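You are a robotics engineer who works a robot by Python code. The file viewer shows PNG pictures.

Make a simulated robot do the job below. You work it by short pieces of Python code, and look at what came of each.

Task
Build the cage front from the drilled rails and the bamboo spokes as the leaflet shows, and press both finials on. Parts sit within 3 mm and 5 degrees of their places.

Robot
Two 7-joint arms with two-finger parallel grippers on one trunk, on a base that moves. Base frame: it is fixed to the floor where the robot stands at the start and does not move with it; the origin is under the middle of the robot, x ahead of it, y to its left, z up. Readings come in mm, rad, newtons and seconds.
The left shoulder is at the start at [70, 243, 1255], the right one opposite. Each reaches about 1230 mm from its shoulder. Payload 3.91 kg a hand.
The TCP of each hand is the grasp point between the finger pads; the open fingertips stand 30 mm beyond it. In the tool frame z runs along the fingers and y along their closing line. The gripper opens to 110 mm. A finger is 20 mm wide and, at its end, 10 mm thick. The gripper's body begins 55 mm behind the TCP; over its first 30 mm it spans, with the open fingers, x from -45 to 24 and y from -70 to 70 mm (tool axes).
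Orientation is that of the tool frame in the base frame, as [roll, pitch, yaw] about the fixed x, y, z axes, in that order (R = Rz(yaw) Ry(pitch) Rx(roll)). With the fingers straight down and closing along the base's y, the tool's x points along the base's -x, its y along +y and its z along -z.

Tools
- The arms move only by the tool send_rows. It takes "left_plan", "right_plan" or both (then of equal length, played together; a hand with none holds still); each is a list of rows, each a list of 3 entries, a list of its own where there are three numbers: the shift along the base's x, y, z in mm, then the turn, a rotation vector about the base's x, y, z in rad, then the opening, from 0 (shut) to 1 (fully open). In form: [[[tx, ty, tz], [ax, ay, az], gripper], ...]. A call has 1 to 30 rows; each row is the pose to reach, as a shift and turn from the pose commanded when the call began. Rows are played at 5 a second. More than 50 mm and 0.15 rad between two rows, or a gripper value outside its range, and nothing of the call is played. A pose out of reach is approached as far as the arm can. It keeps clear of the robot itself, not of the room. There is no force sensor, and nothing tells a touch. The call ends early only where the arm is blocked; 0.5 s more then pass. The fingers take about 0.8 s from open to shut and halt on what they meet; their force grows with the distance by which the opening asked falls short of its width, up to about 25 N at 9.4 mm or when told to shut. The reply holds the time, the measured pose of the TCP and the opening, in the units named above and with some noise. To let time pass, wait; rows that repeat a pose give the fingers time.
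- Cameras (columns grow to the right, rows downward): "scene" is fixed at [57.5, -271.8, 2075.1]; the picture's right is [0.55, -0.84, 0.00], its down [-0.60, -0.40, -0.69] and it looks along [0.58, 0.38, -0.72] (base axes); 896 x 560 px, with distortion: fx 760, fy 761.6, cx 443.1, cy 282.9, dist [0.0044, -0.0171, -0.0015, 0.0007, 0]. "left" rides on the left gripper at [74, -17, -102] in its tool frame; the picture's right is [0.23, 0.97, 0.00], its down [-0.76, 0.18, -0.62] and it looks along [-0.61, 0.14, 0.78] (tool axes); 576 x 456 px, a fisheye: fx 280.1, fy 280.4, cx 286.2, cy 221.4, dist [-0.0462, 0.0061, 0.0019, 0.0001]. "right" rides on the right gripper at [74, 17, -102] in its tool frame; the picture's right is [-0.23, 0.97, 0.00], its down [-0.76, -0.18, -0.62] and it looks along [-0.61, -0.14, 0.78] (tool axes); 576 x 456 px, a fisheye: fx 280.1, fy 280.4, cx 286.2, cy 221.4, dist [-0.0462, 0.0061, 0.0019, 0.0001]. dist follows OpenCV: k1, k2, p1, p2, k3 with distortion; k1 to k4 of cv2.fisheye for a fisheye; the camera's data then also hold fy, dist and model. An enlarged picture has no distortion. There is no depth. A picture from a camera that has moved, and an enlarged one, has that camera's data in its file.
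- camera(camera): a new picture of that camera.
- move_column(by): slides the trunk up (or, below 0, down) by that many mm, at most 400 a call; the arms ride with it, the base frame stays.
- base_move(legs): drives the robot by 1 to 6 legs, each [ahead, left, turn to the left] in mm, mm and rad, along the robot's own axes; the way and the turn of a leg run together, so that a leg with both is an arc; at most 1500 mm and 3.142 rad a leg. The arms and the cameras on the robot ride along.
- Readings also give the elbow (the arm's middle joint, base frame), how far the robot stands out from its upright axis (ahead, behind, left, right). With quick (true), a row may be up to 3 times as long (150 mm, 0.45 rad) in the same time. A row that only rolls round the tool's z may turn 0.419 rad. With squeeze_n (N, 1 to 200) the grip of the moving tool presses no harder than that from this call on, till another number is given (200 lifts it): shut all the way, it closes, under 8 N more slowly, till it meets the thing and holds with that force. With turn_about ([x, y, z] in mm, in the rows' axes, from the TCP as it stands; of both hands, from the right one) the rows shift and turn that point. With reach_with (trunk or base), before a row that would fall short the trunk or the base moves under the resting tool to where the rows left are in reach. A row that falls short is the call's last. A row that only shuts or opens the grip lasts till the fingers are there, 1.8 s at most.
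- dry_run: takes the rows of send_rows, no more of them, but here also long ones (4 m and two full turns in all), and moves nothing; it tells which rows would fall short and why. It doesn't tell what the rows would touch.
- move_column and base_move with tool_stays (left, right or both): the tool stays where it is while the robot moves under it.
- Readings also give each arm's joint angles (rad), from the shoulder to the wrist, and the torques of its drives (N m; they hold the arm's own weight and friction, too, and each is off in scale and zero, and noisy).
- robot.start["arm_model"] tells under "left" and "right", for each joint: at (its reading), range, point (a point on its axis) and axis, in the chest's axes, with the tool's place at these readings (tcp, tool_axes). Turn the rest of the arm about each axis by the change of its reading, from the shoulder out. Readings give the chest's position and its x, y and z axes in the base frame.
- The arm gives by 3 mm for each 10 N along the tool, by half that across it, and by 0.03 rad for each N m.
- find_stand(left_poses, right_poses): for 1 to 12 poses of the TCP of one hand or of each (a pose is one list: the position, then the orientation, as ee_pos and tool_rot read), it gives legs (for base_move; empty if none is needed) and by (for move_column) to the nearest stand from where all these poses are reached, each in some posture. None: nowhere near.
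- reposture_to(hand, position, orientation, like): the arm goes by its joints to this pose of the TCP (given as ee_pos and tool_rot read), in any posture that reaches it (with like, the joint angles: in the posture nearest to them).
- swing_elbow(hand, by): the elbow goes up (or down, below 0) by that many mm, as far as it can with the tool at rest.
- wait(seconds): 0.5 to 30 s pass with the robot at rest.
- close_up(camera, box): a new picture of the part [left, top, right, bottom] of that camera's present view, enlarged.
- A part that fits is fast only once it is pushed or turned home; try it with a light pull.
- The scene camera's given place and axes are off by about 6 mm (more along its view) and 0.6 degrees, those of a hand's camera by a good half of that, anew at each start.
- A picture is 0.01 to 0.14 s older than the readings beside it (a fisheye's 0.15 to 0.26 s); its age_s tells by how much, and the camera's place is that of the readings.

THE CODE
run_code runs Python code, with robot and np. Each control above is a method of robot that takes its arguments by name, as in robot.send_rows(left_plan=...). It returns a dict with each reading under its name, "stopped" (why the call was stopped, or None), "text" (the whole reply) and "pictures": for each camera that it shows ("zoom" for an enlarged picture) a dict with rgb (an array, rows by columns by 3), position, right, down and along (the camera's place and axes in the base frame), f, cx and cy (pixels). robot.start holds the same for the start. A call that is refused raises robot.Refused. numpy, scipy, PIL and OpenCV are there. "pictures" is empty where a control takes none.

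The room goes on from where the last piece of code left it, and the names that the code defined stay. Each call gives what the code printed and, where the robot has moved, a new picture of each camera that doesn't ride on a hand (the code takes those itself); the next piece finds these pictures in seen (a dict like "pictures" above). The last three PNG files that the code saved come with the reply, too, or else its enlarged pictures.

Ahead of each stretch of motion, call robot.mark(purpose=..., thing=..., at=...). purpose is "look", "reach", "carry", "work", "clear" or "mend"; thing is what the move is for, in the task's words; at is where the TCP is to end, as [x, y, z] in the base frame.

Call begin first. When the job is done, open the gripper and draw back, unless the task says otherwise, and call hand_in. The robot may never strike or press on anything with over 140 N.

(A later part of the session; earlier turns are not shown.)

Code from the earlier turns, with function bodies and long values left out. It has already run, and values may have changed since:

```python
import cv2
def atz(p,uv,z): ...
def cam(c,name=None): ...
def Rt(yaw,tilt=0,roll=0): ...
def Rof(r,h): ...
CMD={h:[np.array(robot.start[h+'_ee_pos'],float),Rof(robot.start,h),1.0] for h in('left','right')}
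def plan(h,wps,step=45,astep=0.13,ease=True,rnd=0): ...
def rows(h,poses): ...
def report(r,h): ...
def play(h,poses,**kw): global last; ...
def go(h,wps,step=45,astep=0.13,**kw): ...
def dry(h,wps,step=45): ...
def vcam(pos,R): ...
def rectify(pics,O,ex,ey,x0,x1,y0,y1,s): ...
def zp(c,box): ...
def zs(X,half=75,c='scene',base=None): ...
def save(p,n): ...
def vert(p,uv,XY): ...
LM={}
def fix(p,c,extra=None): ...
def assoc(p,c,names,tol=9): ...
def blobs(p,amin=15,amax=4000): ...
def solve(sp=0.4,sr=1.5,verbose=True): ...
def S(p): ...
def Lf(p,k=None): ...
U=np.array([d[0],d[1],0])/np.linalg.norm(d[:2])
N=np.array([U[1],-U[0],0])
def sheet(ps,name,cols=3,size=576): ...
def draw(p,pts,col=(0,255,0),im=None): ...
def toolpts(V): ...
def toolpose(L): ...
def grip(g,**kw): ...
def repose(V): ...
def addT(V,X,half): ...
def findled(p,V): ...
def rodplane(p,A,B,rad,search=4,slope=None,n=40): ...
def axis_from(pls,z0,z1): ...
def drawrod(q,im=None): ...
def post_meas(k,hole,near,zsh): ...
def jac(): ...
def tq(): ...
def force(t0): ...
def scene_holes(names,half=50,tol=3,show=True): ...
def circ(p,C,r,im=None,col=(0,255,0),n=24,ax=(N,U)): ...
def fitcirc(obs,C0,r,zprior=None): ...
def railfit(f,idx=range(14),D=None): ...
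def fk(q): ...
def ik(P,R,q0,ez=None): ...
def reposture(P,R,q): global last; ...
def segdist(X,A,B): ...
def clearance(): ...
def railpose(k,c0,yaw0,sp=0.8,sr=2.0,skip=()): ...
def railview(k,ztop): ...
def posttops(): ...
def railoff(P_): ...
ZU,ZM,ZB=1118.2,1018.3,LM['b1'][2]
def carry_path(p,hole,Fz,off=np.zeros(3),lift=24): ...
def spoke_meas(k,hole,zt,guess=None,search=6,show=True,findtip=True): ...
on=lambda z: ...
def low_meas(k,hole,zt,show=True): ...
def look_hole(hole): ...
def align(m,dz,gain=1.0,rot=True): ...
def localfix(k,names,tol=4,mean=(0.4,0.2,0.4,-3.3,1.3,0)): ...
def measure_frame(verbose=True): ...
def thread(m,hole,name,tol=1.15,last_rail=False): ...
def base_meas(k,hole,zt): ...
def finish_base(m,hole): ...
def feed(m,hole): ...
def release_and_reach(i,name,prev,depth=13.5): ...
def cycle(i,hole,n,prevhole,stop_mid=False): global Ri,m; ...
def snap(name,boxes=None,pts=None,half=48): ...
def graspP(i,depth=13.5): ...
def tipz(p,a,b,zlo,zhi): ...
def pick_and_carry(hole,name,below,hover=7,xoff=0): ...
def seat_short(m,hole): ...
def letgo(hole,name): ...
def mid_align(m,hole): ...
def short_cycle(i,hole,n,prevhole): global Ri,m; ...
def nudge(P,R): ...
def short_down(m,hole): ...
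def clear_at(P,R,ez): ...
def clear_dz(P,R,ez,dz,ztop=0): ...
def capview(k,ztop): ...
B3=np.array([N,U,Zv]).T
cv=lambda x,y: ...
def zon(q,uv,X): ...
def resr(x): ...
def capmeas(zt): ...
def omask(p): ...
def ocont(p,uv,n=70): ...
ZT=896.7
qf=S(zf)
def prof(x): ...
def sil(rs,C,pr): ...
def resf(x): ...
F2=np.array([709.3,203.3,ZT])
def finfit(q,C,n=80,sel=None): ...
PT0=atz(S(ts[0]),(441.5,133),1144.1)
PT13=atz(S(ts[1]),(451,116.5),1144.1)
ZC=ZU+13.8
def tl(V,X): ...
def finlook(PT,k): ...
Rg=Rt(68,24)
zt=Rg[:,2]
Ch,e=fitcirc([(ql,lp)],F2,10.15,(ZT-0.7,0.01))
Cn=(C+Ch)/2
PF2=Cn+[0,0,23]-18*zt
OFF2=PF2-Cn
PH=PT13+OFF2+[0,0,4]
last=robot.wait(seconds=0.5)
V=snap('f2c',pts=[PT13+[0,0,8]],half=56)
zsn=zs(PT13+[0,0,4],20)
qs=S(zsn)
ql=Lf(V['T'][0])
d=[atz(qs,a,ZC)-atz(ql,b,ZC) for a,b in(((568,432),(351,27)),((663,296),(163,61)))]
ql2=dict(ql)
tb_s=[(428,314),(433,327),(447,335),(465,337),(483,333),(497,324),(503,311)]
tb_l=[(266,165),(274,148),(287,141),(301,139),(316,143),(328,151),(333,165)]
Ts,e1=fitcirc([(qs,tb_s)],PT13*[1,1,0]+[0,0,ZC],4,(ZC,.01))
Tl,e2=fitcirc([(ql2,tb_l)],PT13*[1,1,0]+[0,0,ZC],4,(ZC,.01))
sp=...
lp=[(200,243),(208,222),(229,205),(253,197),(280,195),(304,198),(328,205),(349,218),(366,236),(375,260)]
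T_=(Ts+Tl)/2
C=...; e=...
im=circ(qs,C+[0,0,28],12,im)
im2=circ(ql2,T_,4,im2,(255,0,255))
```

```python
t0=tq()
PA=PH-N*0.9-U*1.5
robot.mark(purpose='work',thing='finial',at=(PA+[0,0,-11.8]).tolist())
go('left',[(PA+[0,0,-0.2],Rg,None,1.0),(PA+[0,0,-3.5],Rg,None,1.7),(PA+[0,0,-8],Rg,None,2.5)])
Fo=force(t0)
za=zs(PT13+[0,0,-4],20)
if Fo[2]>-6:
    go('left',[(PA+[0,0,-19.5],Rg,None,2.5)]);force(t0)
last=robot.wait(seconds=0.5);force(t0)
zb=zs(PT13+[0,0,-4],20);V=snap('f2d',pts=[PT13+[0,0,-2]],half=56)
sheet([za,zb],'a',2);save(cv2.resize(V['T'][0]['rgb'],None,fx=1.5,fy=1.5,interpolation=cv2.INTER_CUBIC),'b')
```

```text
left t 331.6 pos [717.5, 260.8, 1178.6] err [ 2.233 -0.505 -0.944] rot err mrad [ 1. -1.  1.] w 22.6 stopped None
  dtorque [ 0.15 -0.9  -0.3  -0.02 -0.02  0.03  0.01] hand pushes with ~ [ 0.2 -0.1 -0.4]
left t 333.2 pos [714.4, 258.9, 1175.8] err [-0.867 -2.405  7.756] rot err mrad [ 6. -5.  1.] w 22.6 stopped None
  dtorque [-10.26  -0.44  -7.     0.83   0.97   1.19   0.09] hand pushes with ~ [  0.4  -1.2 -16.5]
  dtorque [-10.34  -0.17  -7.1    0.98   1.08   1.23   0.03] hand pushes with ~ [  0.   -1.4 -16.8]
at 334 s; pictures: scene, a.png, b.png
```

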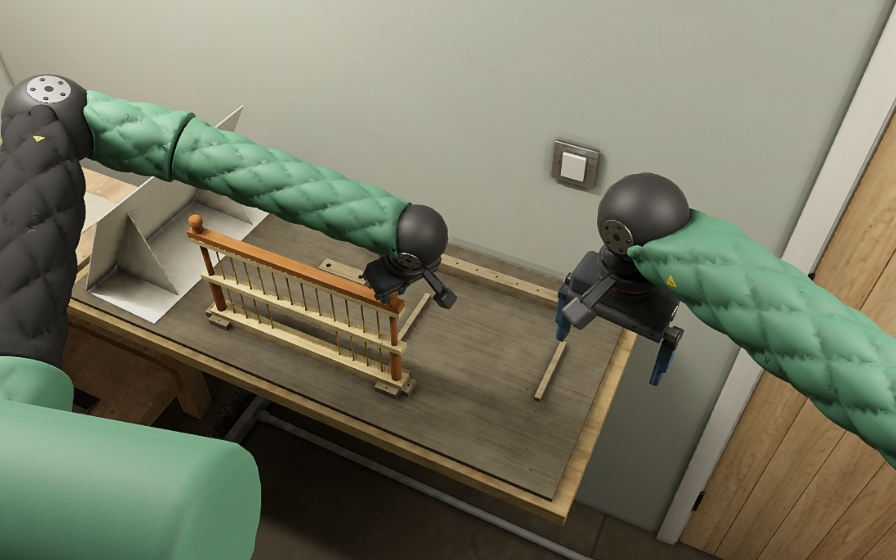

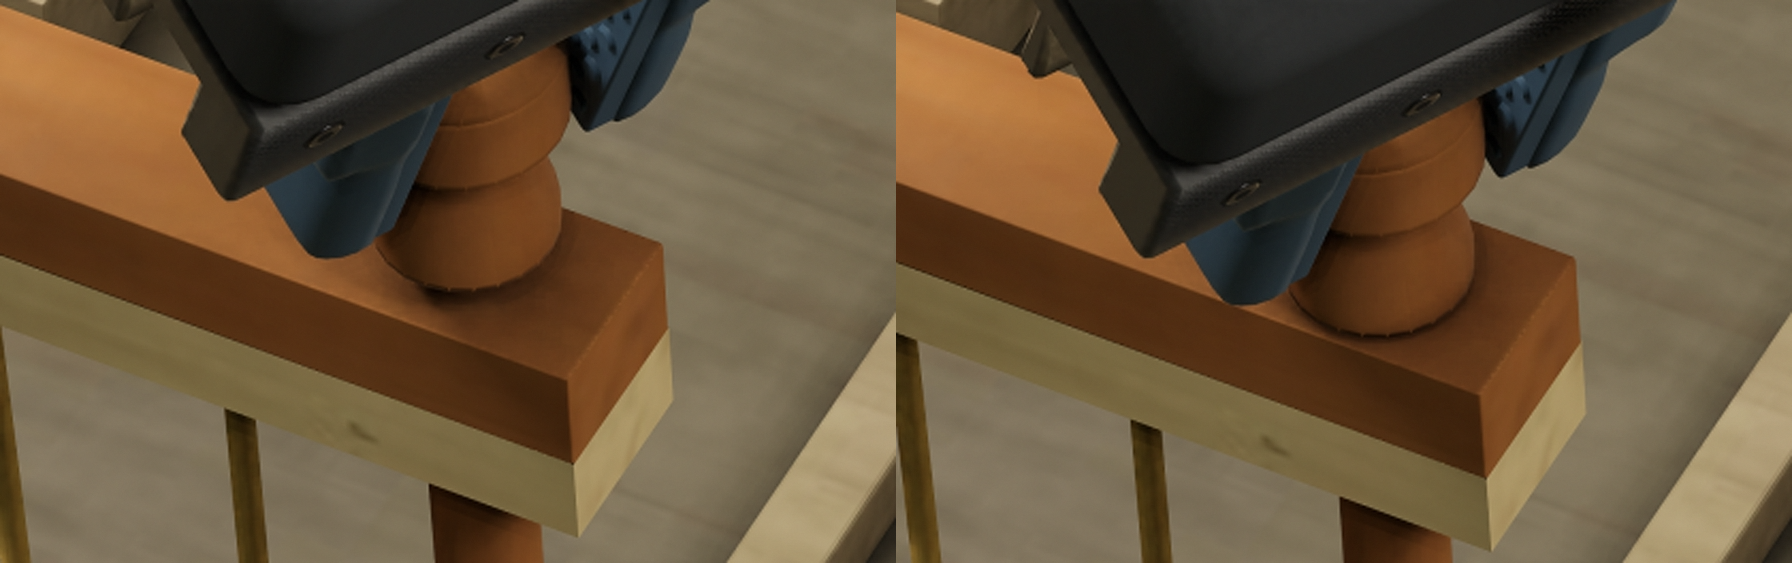

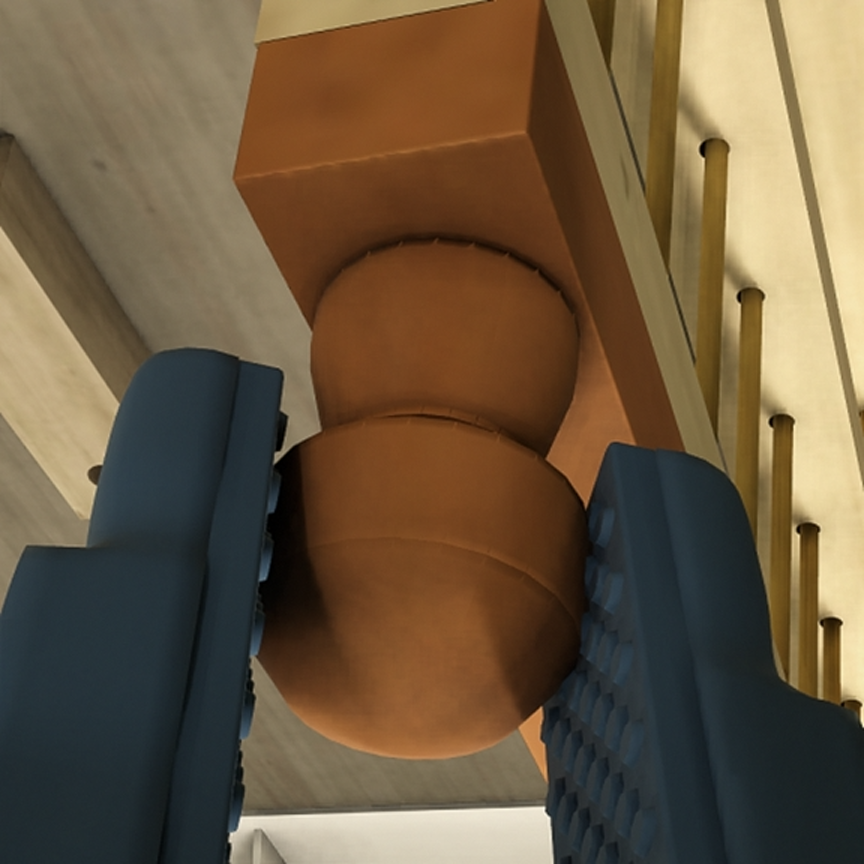

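```python
qs=S(zb);ql=Lf(V['T'][0])
cs=[atz(qs,a,ZC) for a in((584,394),(680,257))];d=[c-atz(ql,cv(*b),ZC) for c,b in zip(cs,((527,131),(234,178)))];print(cs,d)
ql2=dict(ql);ql2['position']=ql['position']+np.mean(d,0)
sp=[(395,293),(405,310),(422,324),(443,333),(466,337),(492,336),(518,331),(543,321),(563,306),(575,286)]
lp=[cv(*p) for p in[(312,335),(318,298),(338,270),(368,249),(403,239),(438,236),(473,240),(508,252),(540,268),(565,292),(578,320)]]
m=np.mean(cs,0)
for nm,ob,zp_ in(('scene',[(qs,sp)],(ZC+1,0.01)),('hand',[(ql2,lp)],(ZC+1,0.01)),('both',[(qs,sp),(ql2,lp)],(ZC+1,3))):
    C,e=fitcirc(ob,m+U*18,10.1,zp_);print(nm,C,e,((C-m)@B3).round(2))
q0=S(zsn);print('tenon rel. end',((T_-(atz(q0,(568,432),ZC)+atz(q0,(663,296),ZC))/2)@B3).round(2))
```

```text
[array([ 709.6,  247.4, 1132. ]), array([ 731.2,  250.2, 1132. ])] [array([ 0.2, -0.8,  0. ]), array([ 0.2, -0.9,  0. ])]
scene [ 717.81  266.27 1133.  ] 0.2 [-0.22 17.66  1.  ]
hand [ 718.21  266.03 1133.  ] 0.53 [ 0.15 17.37  1.  ]
both [ 718.32  266.65 1132.37] 0.66 [ 0.34 17.97  0.37]
tenon rel. end [ 0.08 18.08  0.  ]
at 334 s; pictures: none, as the robot has not moved
```

```python
go('left',[(PA+[0,0,-14],Rg,None,4),(PA+[0,0,-10.6],Rg,None,1.7)])
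force(t0)
z3=zs(PT13+[0,0,-4],20);z4=zs(LM['B13'],20);sheet([z3,z4],'a',2)
```

```text
left t 335.1 pos [715.7, 259.9, 1177.7] err [ 0.433 -1.405  0.756] rot err mrad [-1.  1.  1.] w 22.6 stopped None
  dtorque [ 1.21 -0.08  0.46  0.35 -0.1  -0.13  0.08] hand pushes with ~ [-0.3  0.1  1.6]
at 335 s; pictures: scene, a.png
```

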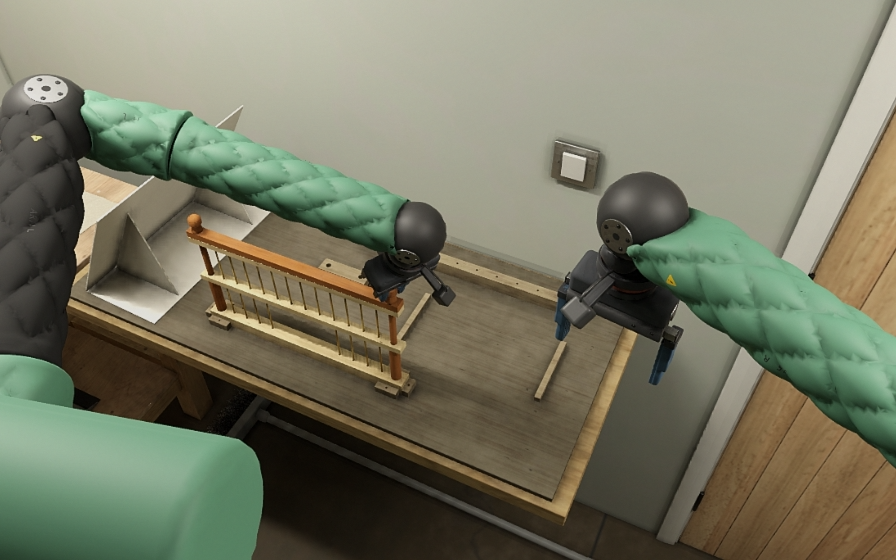

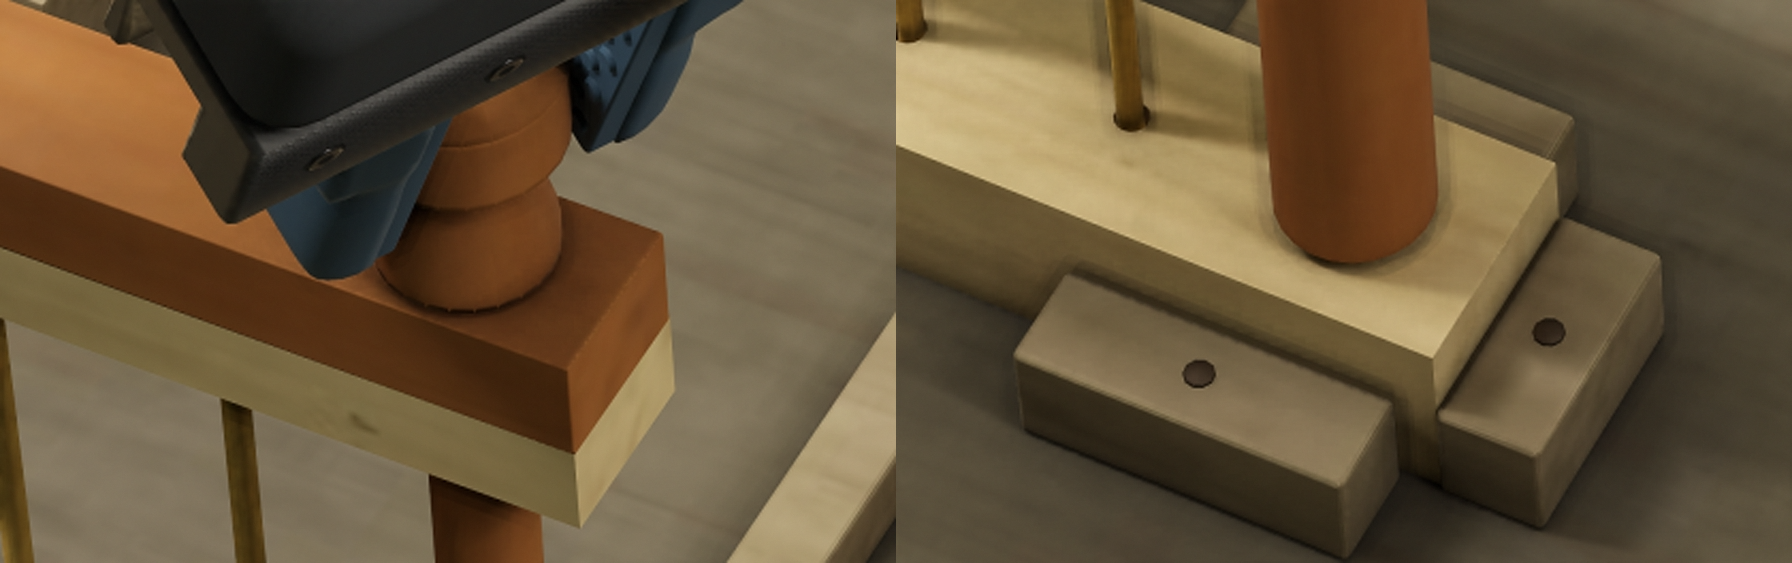

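```python
go('left',[(PA+[0,0,-14.3],Rg,None,1.9)]);force(t0)
P=CMD['left'][0].copy()
PE=np.array([600,290,1330.])
robot.mark(purpose='clear',thing='finial',at=PE.tolist())
grip(0.45)
go('left',[(P-50*zt+[0,0,8],Rg,0.55,25),(P-90*zt+[-25,0,30],Rg,0.8),(np.array([560,330,1350.]),Rg,1.0)]) if False else None
PE=np.array([640,215,1320.]);robot.mark(purpose='clear',thing='finial',at=PE.tolist())
go('left',[(P-50*zt+[0,0,8],Rg,0.55,25),(PE,Rg,1.0)]);clearance()
```

```text
left t 335.7 pos [715.6, 261.2, 1174.7] err [ 0.333 -0.105  1.456] rot err mrad [ 1. -1.  2.] w 22.6 stopped None
  dtorque [-2.1  -0.21 -1.61  0.94  0.21  0.16  0.06] hand pushes with ~ [-0.6 -0.2 -3.2]
left t 336.3 pos [715.8, 260.9, 1172.5] err [ 0.533 -0.405 -0.744] rot err mrad [ 1. -1. -0.] w 49.7 stopped None
left t 338.6 pos [638.5, 213.1, 1319.1] err [-1.5 -1.9 -0.9] rot err mrad [-2. -2. -1.] w 109.7 stopped None
  elbow [434.6, 611.0, 1575.2] forearm axis to frame top 386
at 339 s; pictures: scene
```

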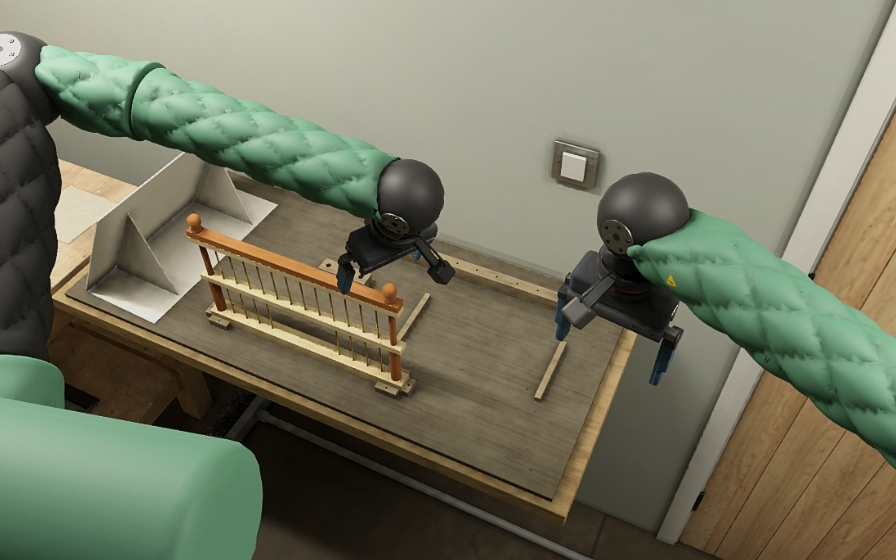

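```python
allz=zp('scene',[160,195,450,405]);save(allz['rgb'],'all')
J=[zs(PT0+[0,0,-5],26),zs(PT13+[0,0,-5],26),zs(LM['M0'],26),zs(LM['M13'],26),zs(LM['B0'],26),zs(LM['B13'],26)]
sheet(J,'joints',2)
K=[zs((LM['M2']+LM['M3'])/2,36),zs((LM['M6']+LM['M7'])/2,36),zs((LM['M10']+LM['M11'])/2,36),zs((LM['B2']+LM['B3'])/2,36),zs((LM['B6']+LM['B7'])/2,36),zs((LM['B10']+LM['B11'])/2,36)]
sheet(K,'spokes',2)
```

```text
at 339 s; pictures: all.png, joints.png, spokes.png
```

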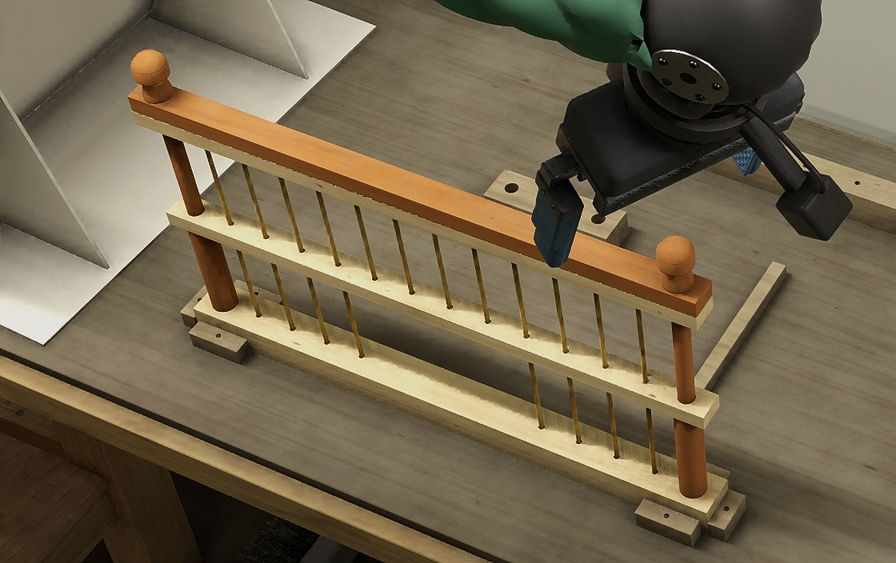

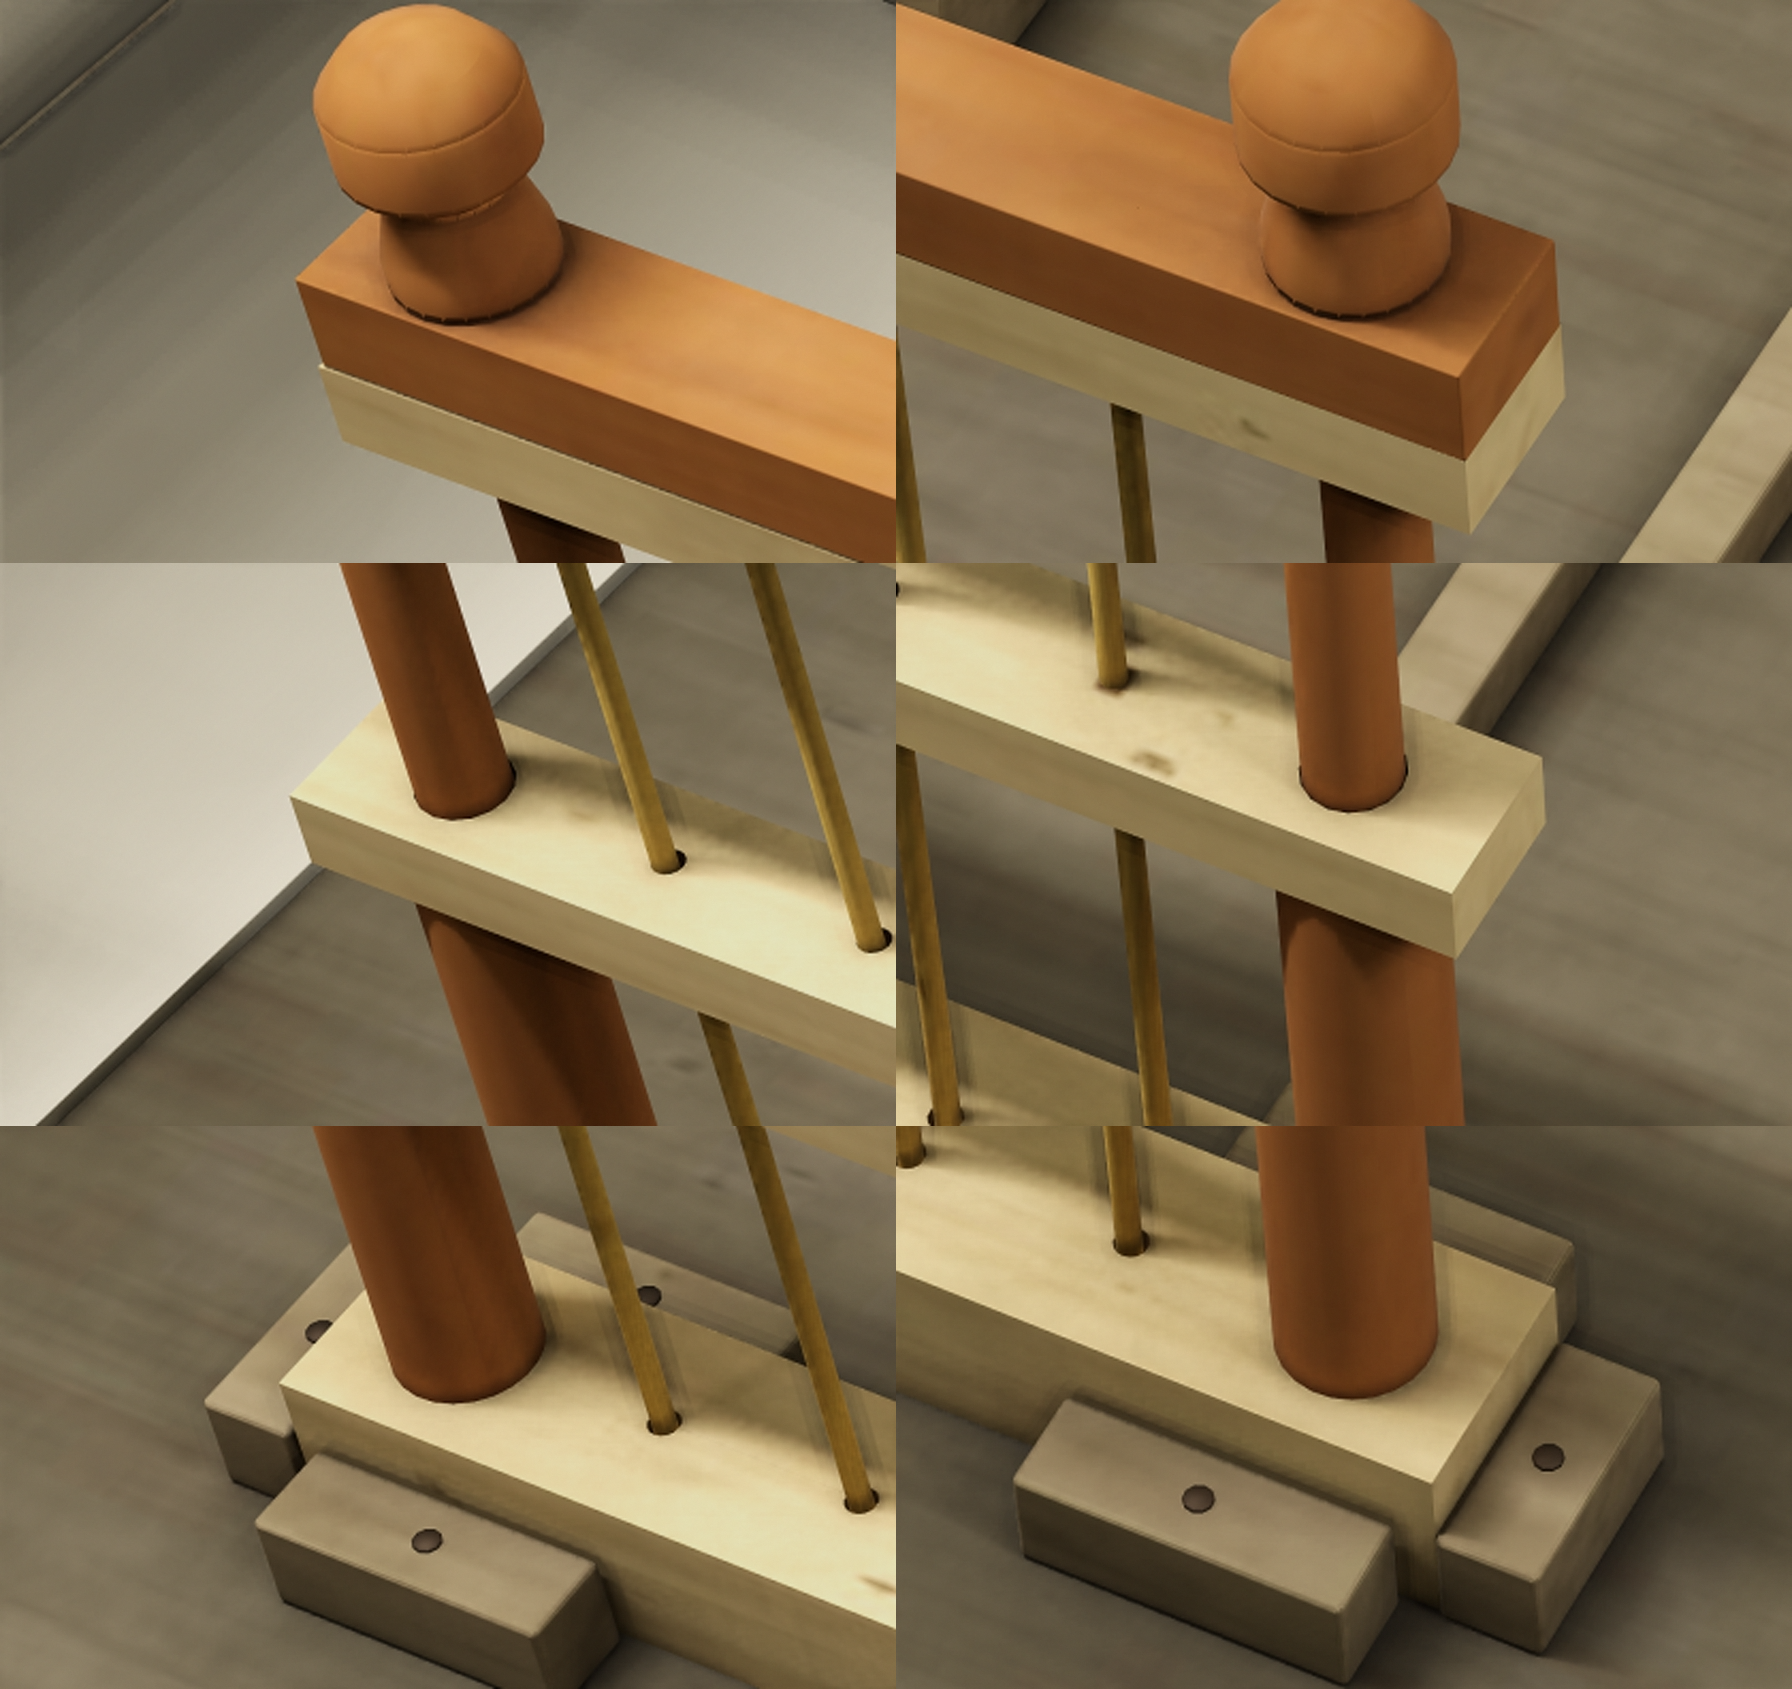

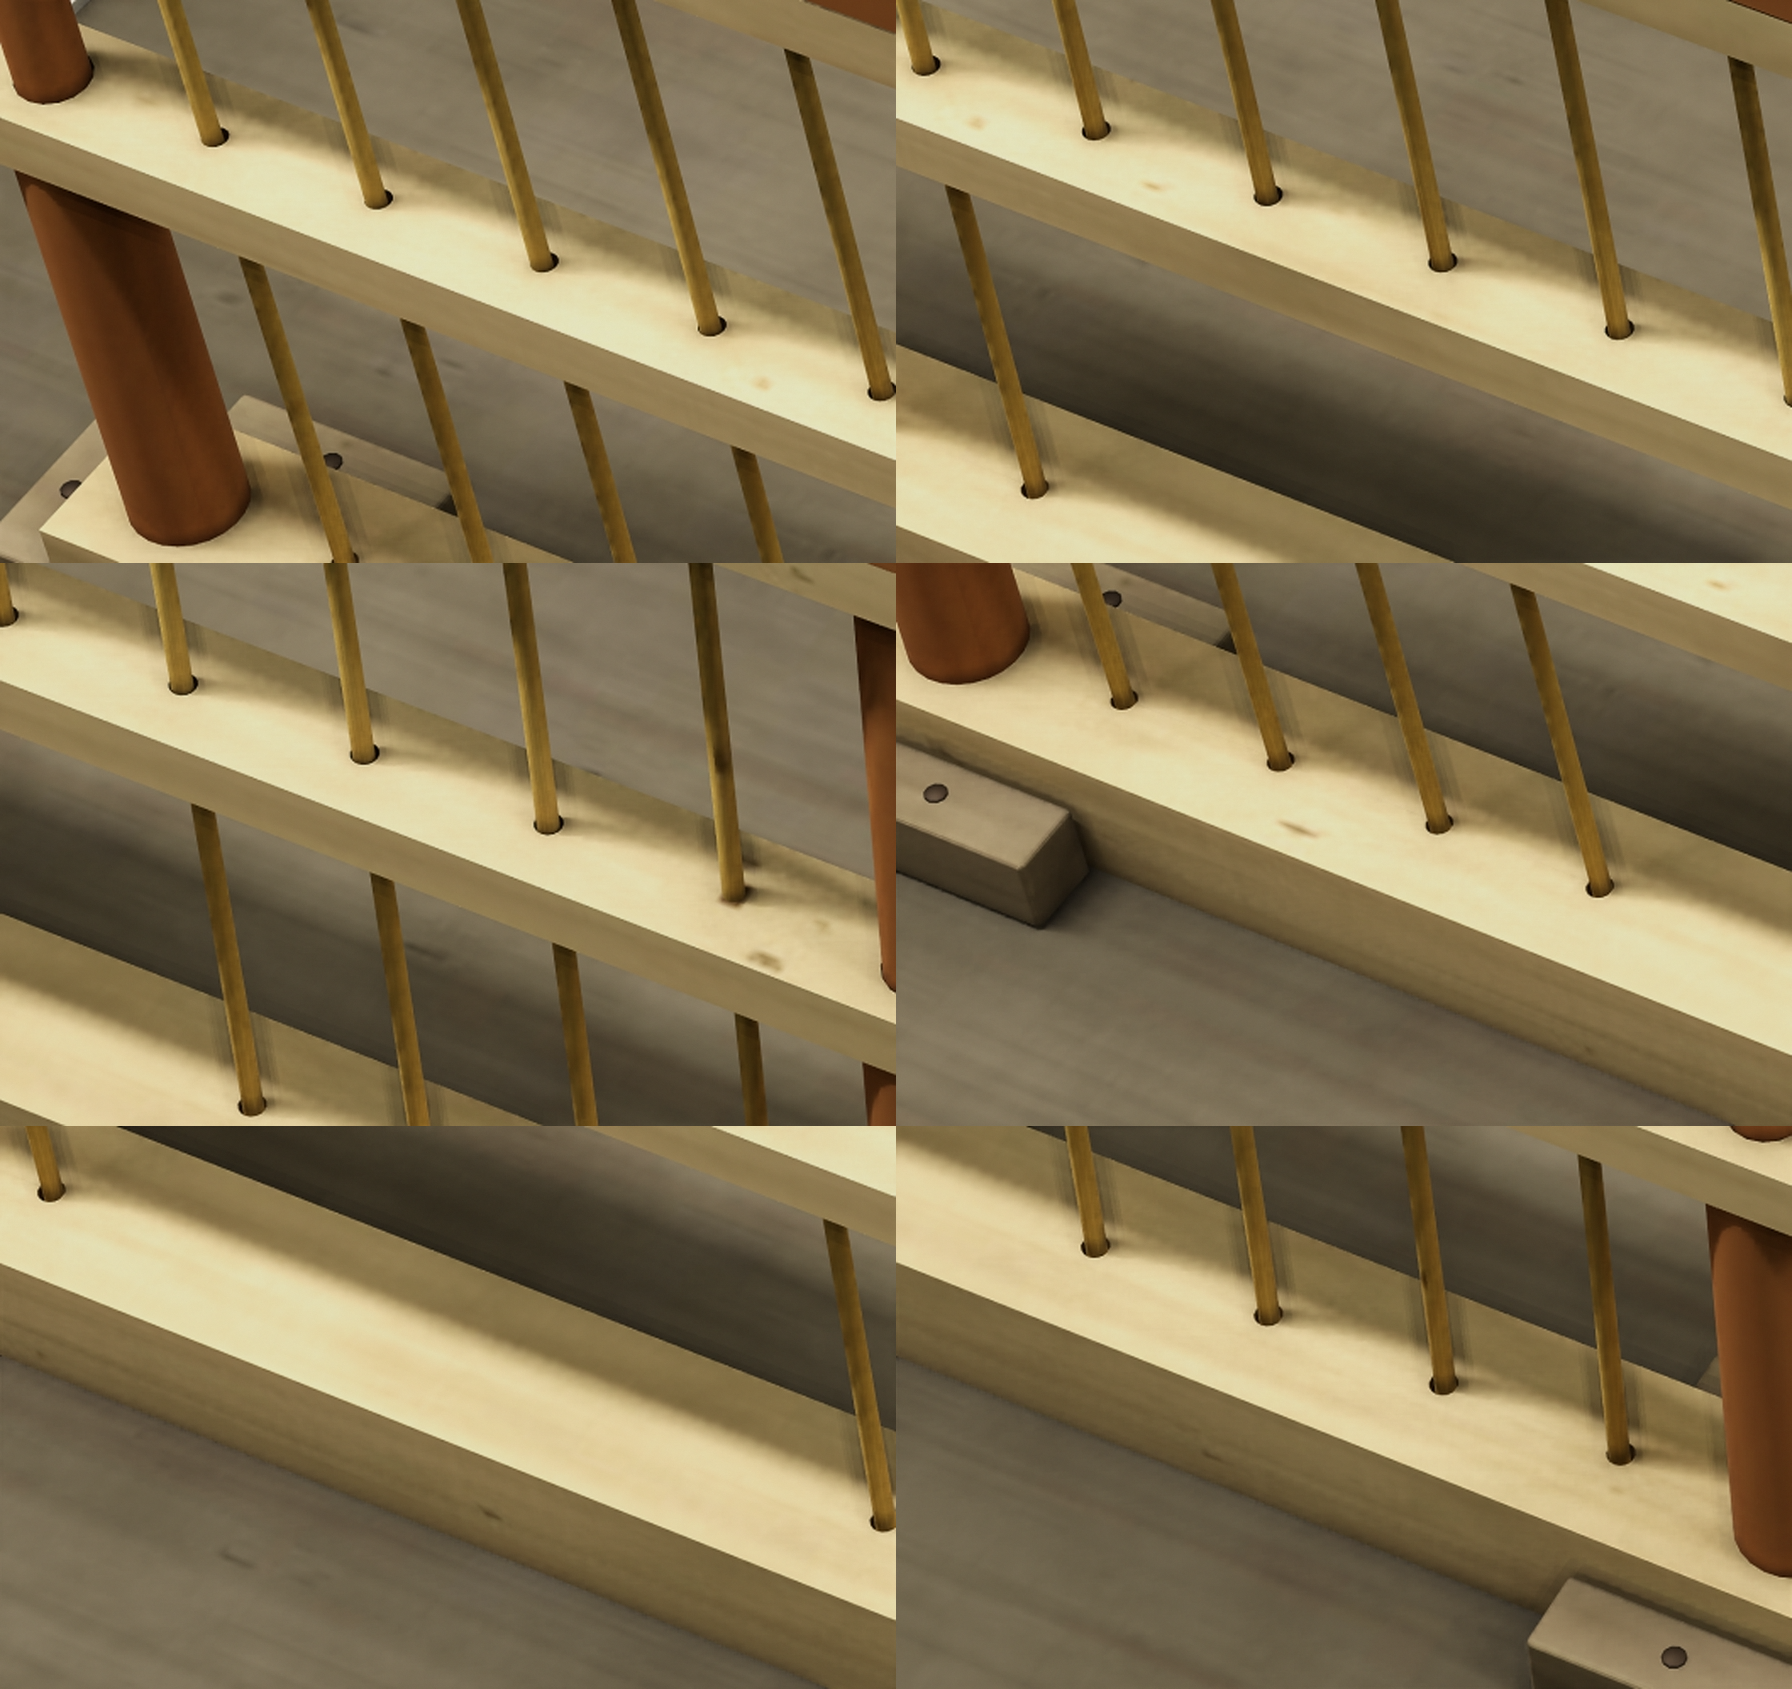

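```python
Q=[S(j) for j in J]
L_={'cap':atz(Q[0],(296,279),ZC),'upper':atz(Q[0],(319,366),ZU),'middle':atz(Q[2],(290,797-563),ZM),'base':atz(Q[4],(279,1383-1126),ZB)}
R_={'cap':atz(Q[1],(563,378),ZC),'upper':atz(Q[1],(569,461),ZU),'middle':atz(Q[3],(556,893-563),ZM),'base':atz(Q[5],(536,1483-1126),ZB)}
for D in (L_,R_): print({k:((v-D['base'])@B3).round(1).tolist() for k,v in D.items()})
for q,pts,c,sg in((Q[0],[(386,283),(395,300),(408,312),(424,320),(444,323),(465,323),(487,320),(508,314),(528,304),(546,291),(558,275)],L_['cap'],-1),(Q[1],[(367,262),(372,283),(383,298),(400,310),(422,318),(446,321),(471,319),(497,313),(522,301),(540,284),(551,264)],R_['cap'],1)):
    ax=c+N*10.85+U*sg*17.9
    best=min(((np.linalg.norm((fitcirc([(q,pts)],ax,10.1,(ZC+g,.01))[0]-ax)[:2]),g) for g in np.arange(-1,3,.1)));print('finial gap %.1f, off axis %.1f'%(best[1],best[0]))
print(last['left_width'],last['right_width'],last['left_ee_pos'])
```

```text
{'cap': [5.5, 0.3, 213.2], 'upper': [5.1, 0.8, 199.4], 'middle': [5.1, 0.4, 99.5], 'base': [0.0, 0.0, 0.0]}
{'cap': [4.8, 0.4, 213.2], 'upper': [5.1, 0.5, 199.4], 'middle': [5.1, 0.2, 99.5], 'base': [0.0, 0.0, 0.0]}
finial gap 0.3, off axis 0.2
finial gap 0.8, off axis 0.4
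109.7 110.0 [638.5, 213.1, 1319.1]
at 339 s; pictures: none, as the robot has not moved
```

Request:
hand_in()

```text
Handed in.
```

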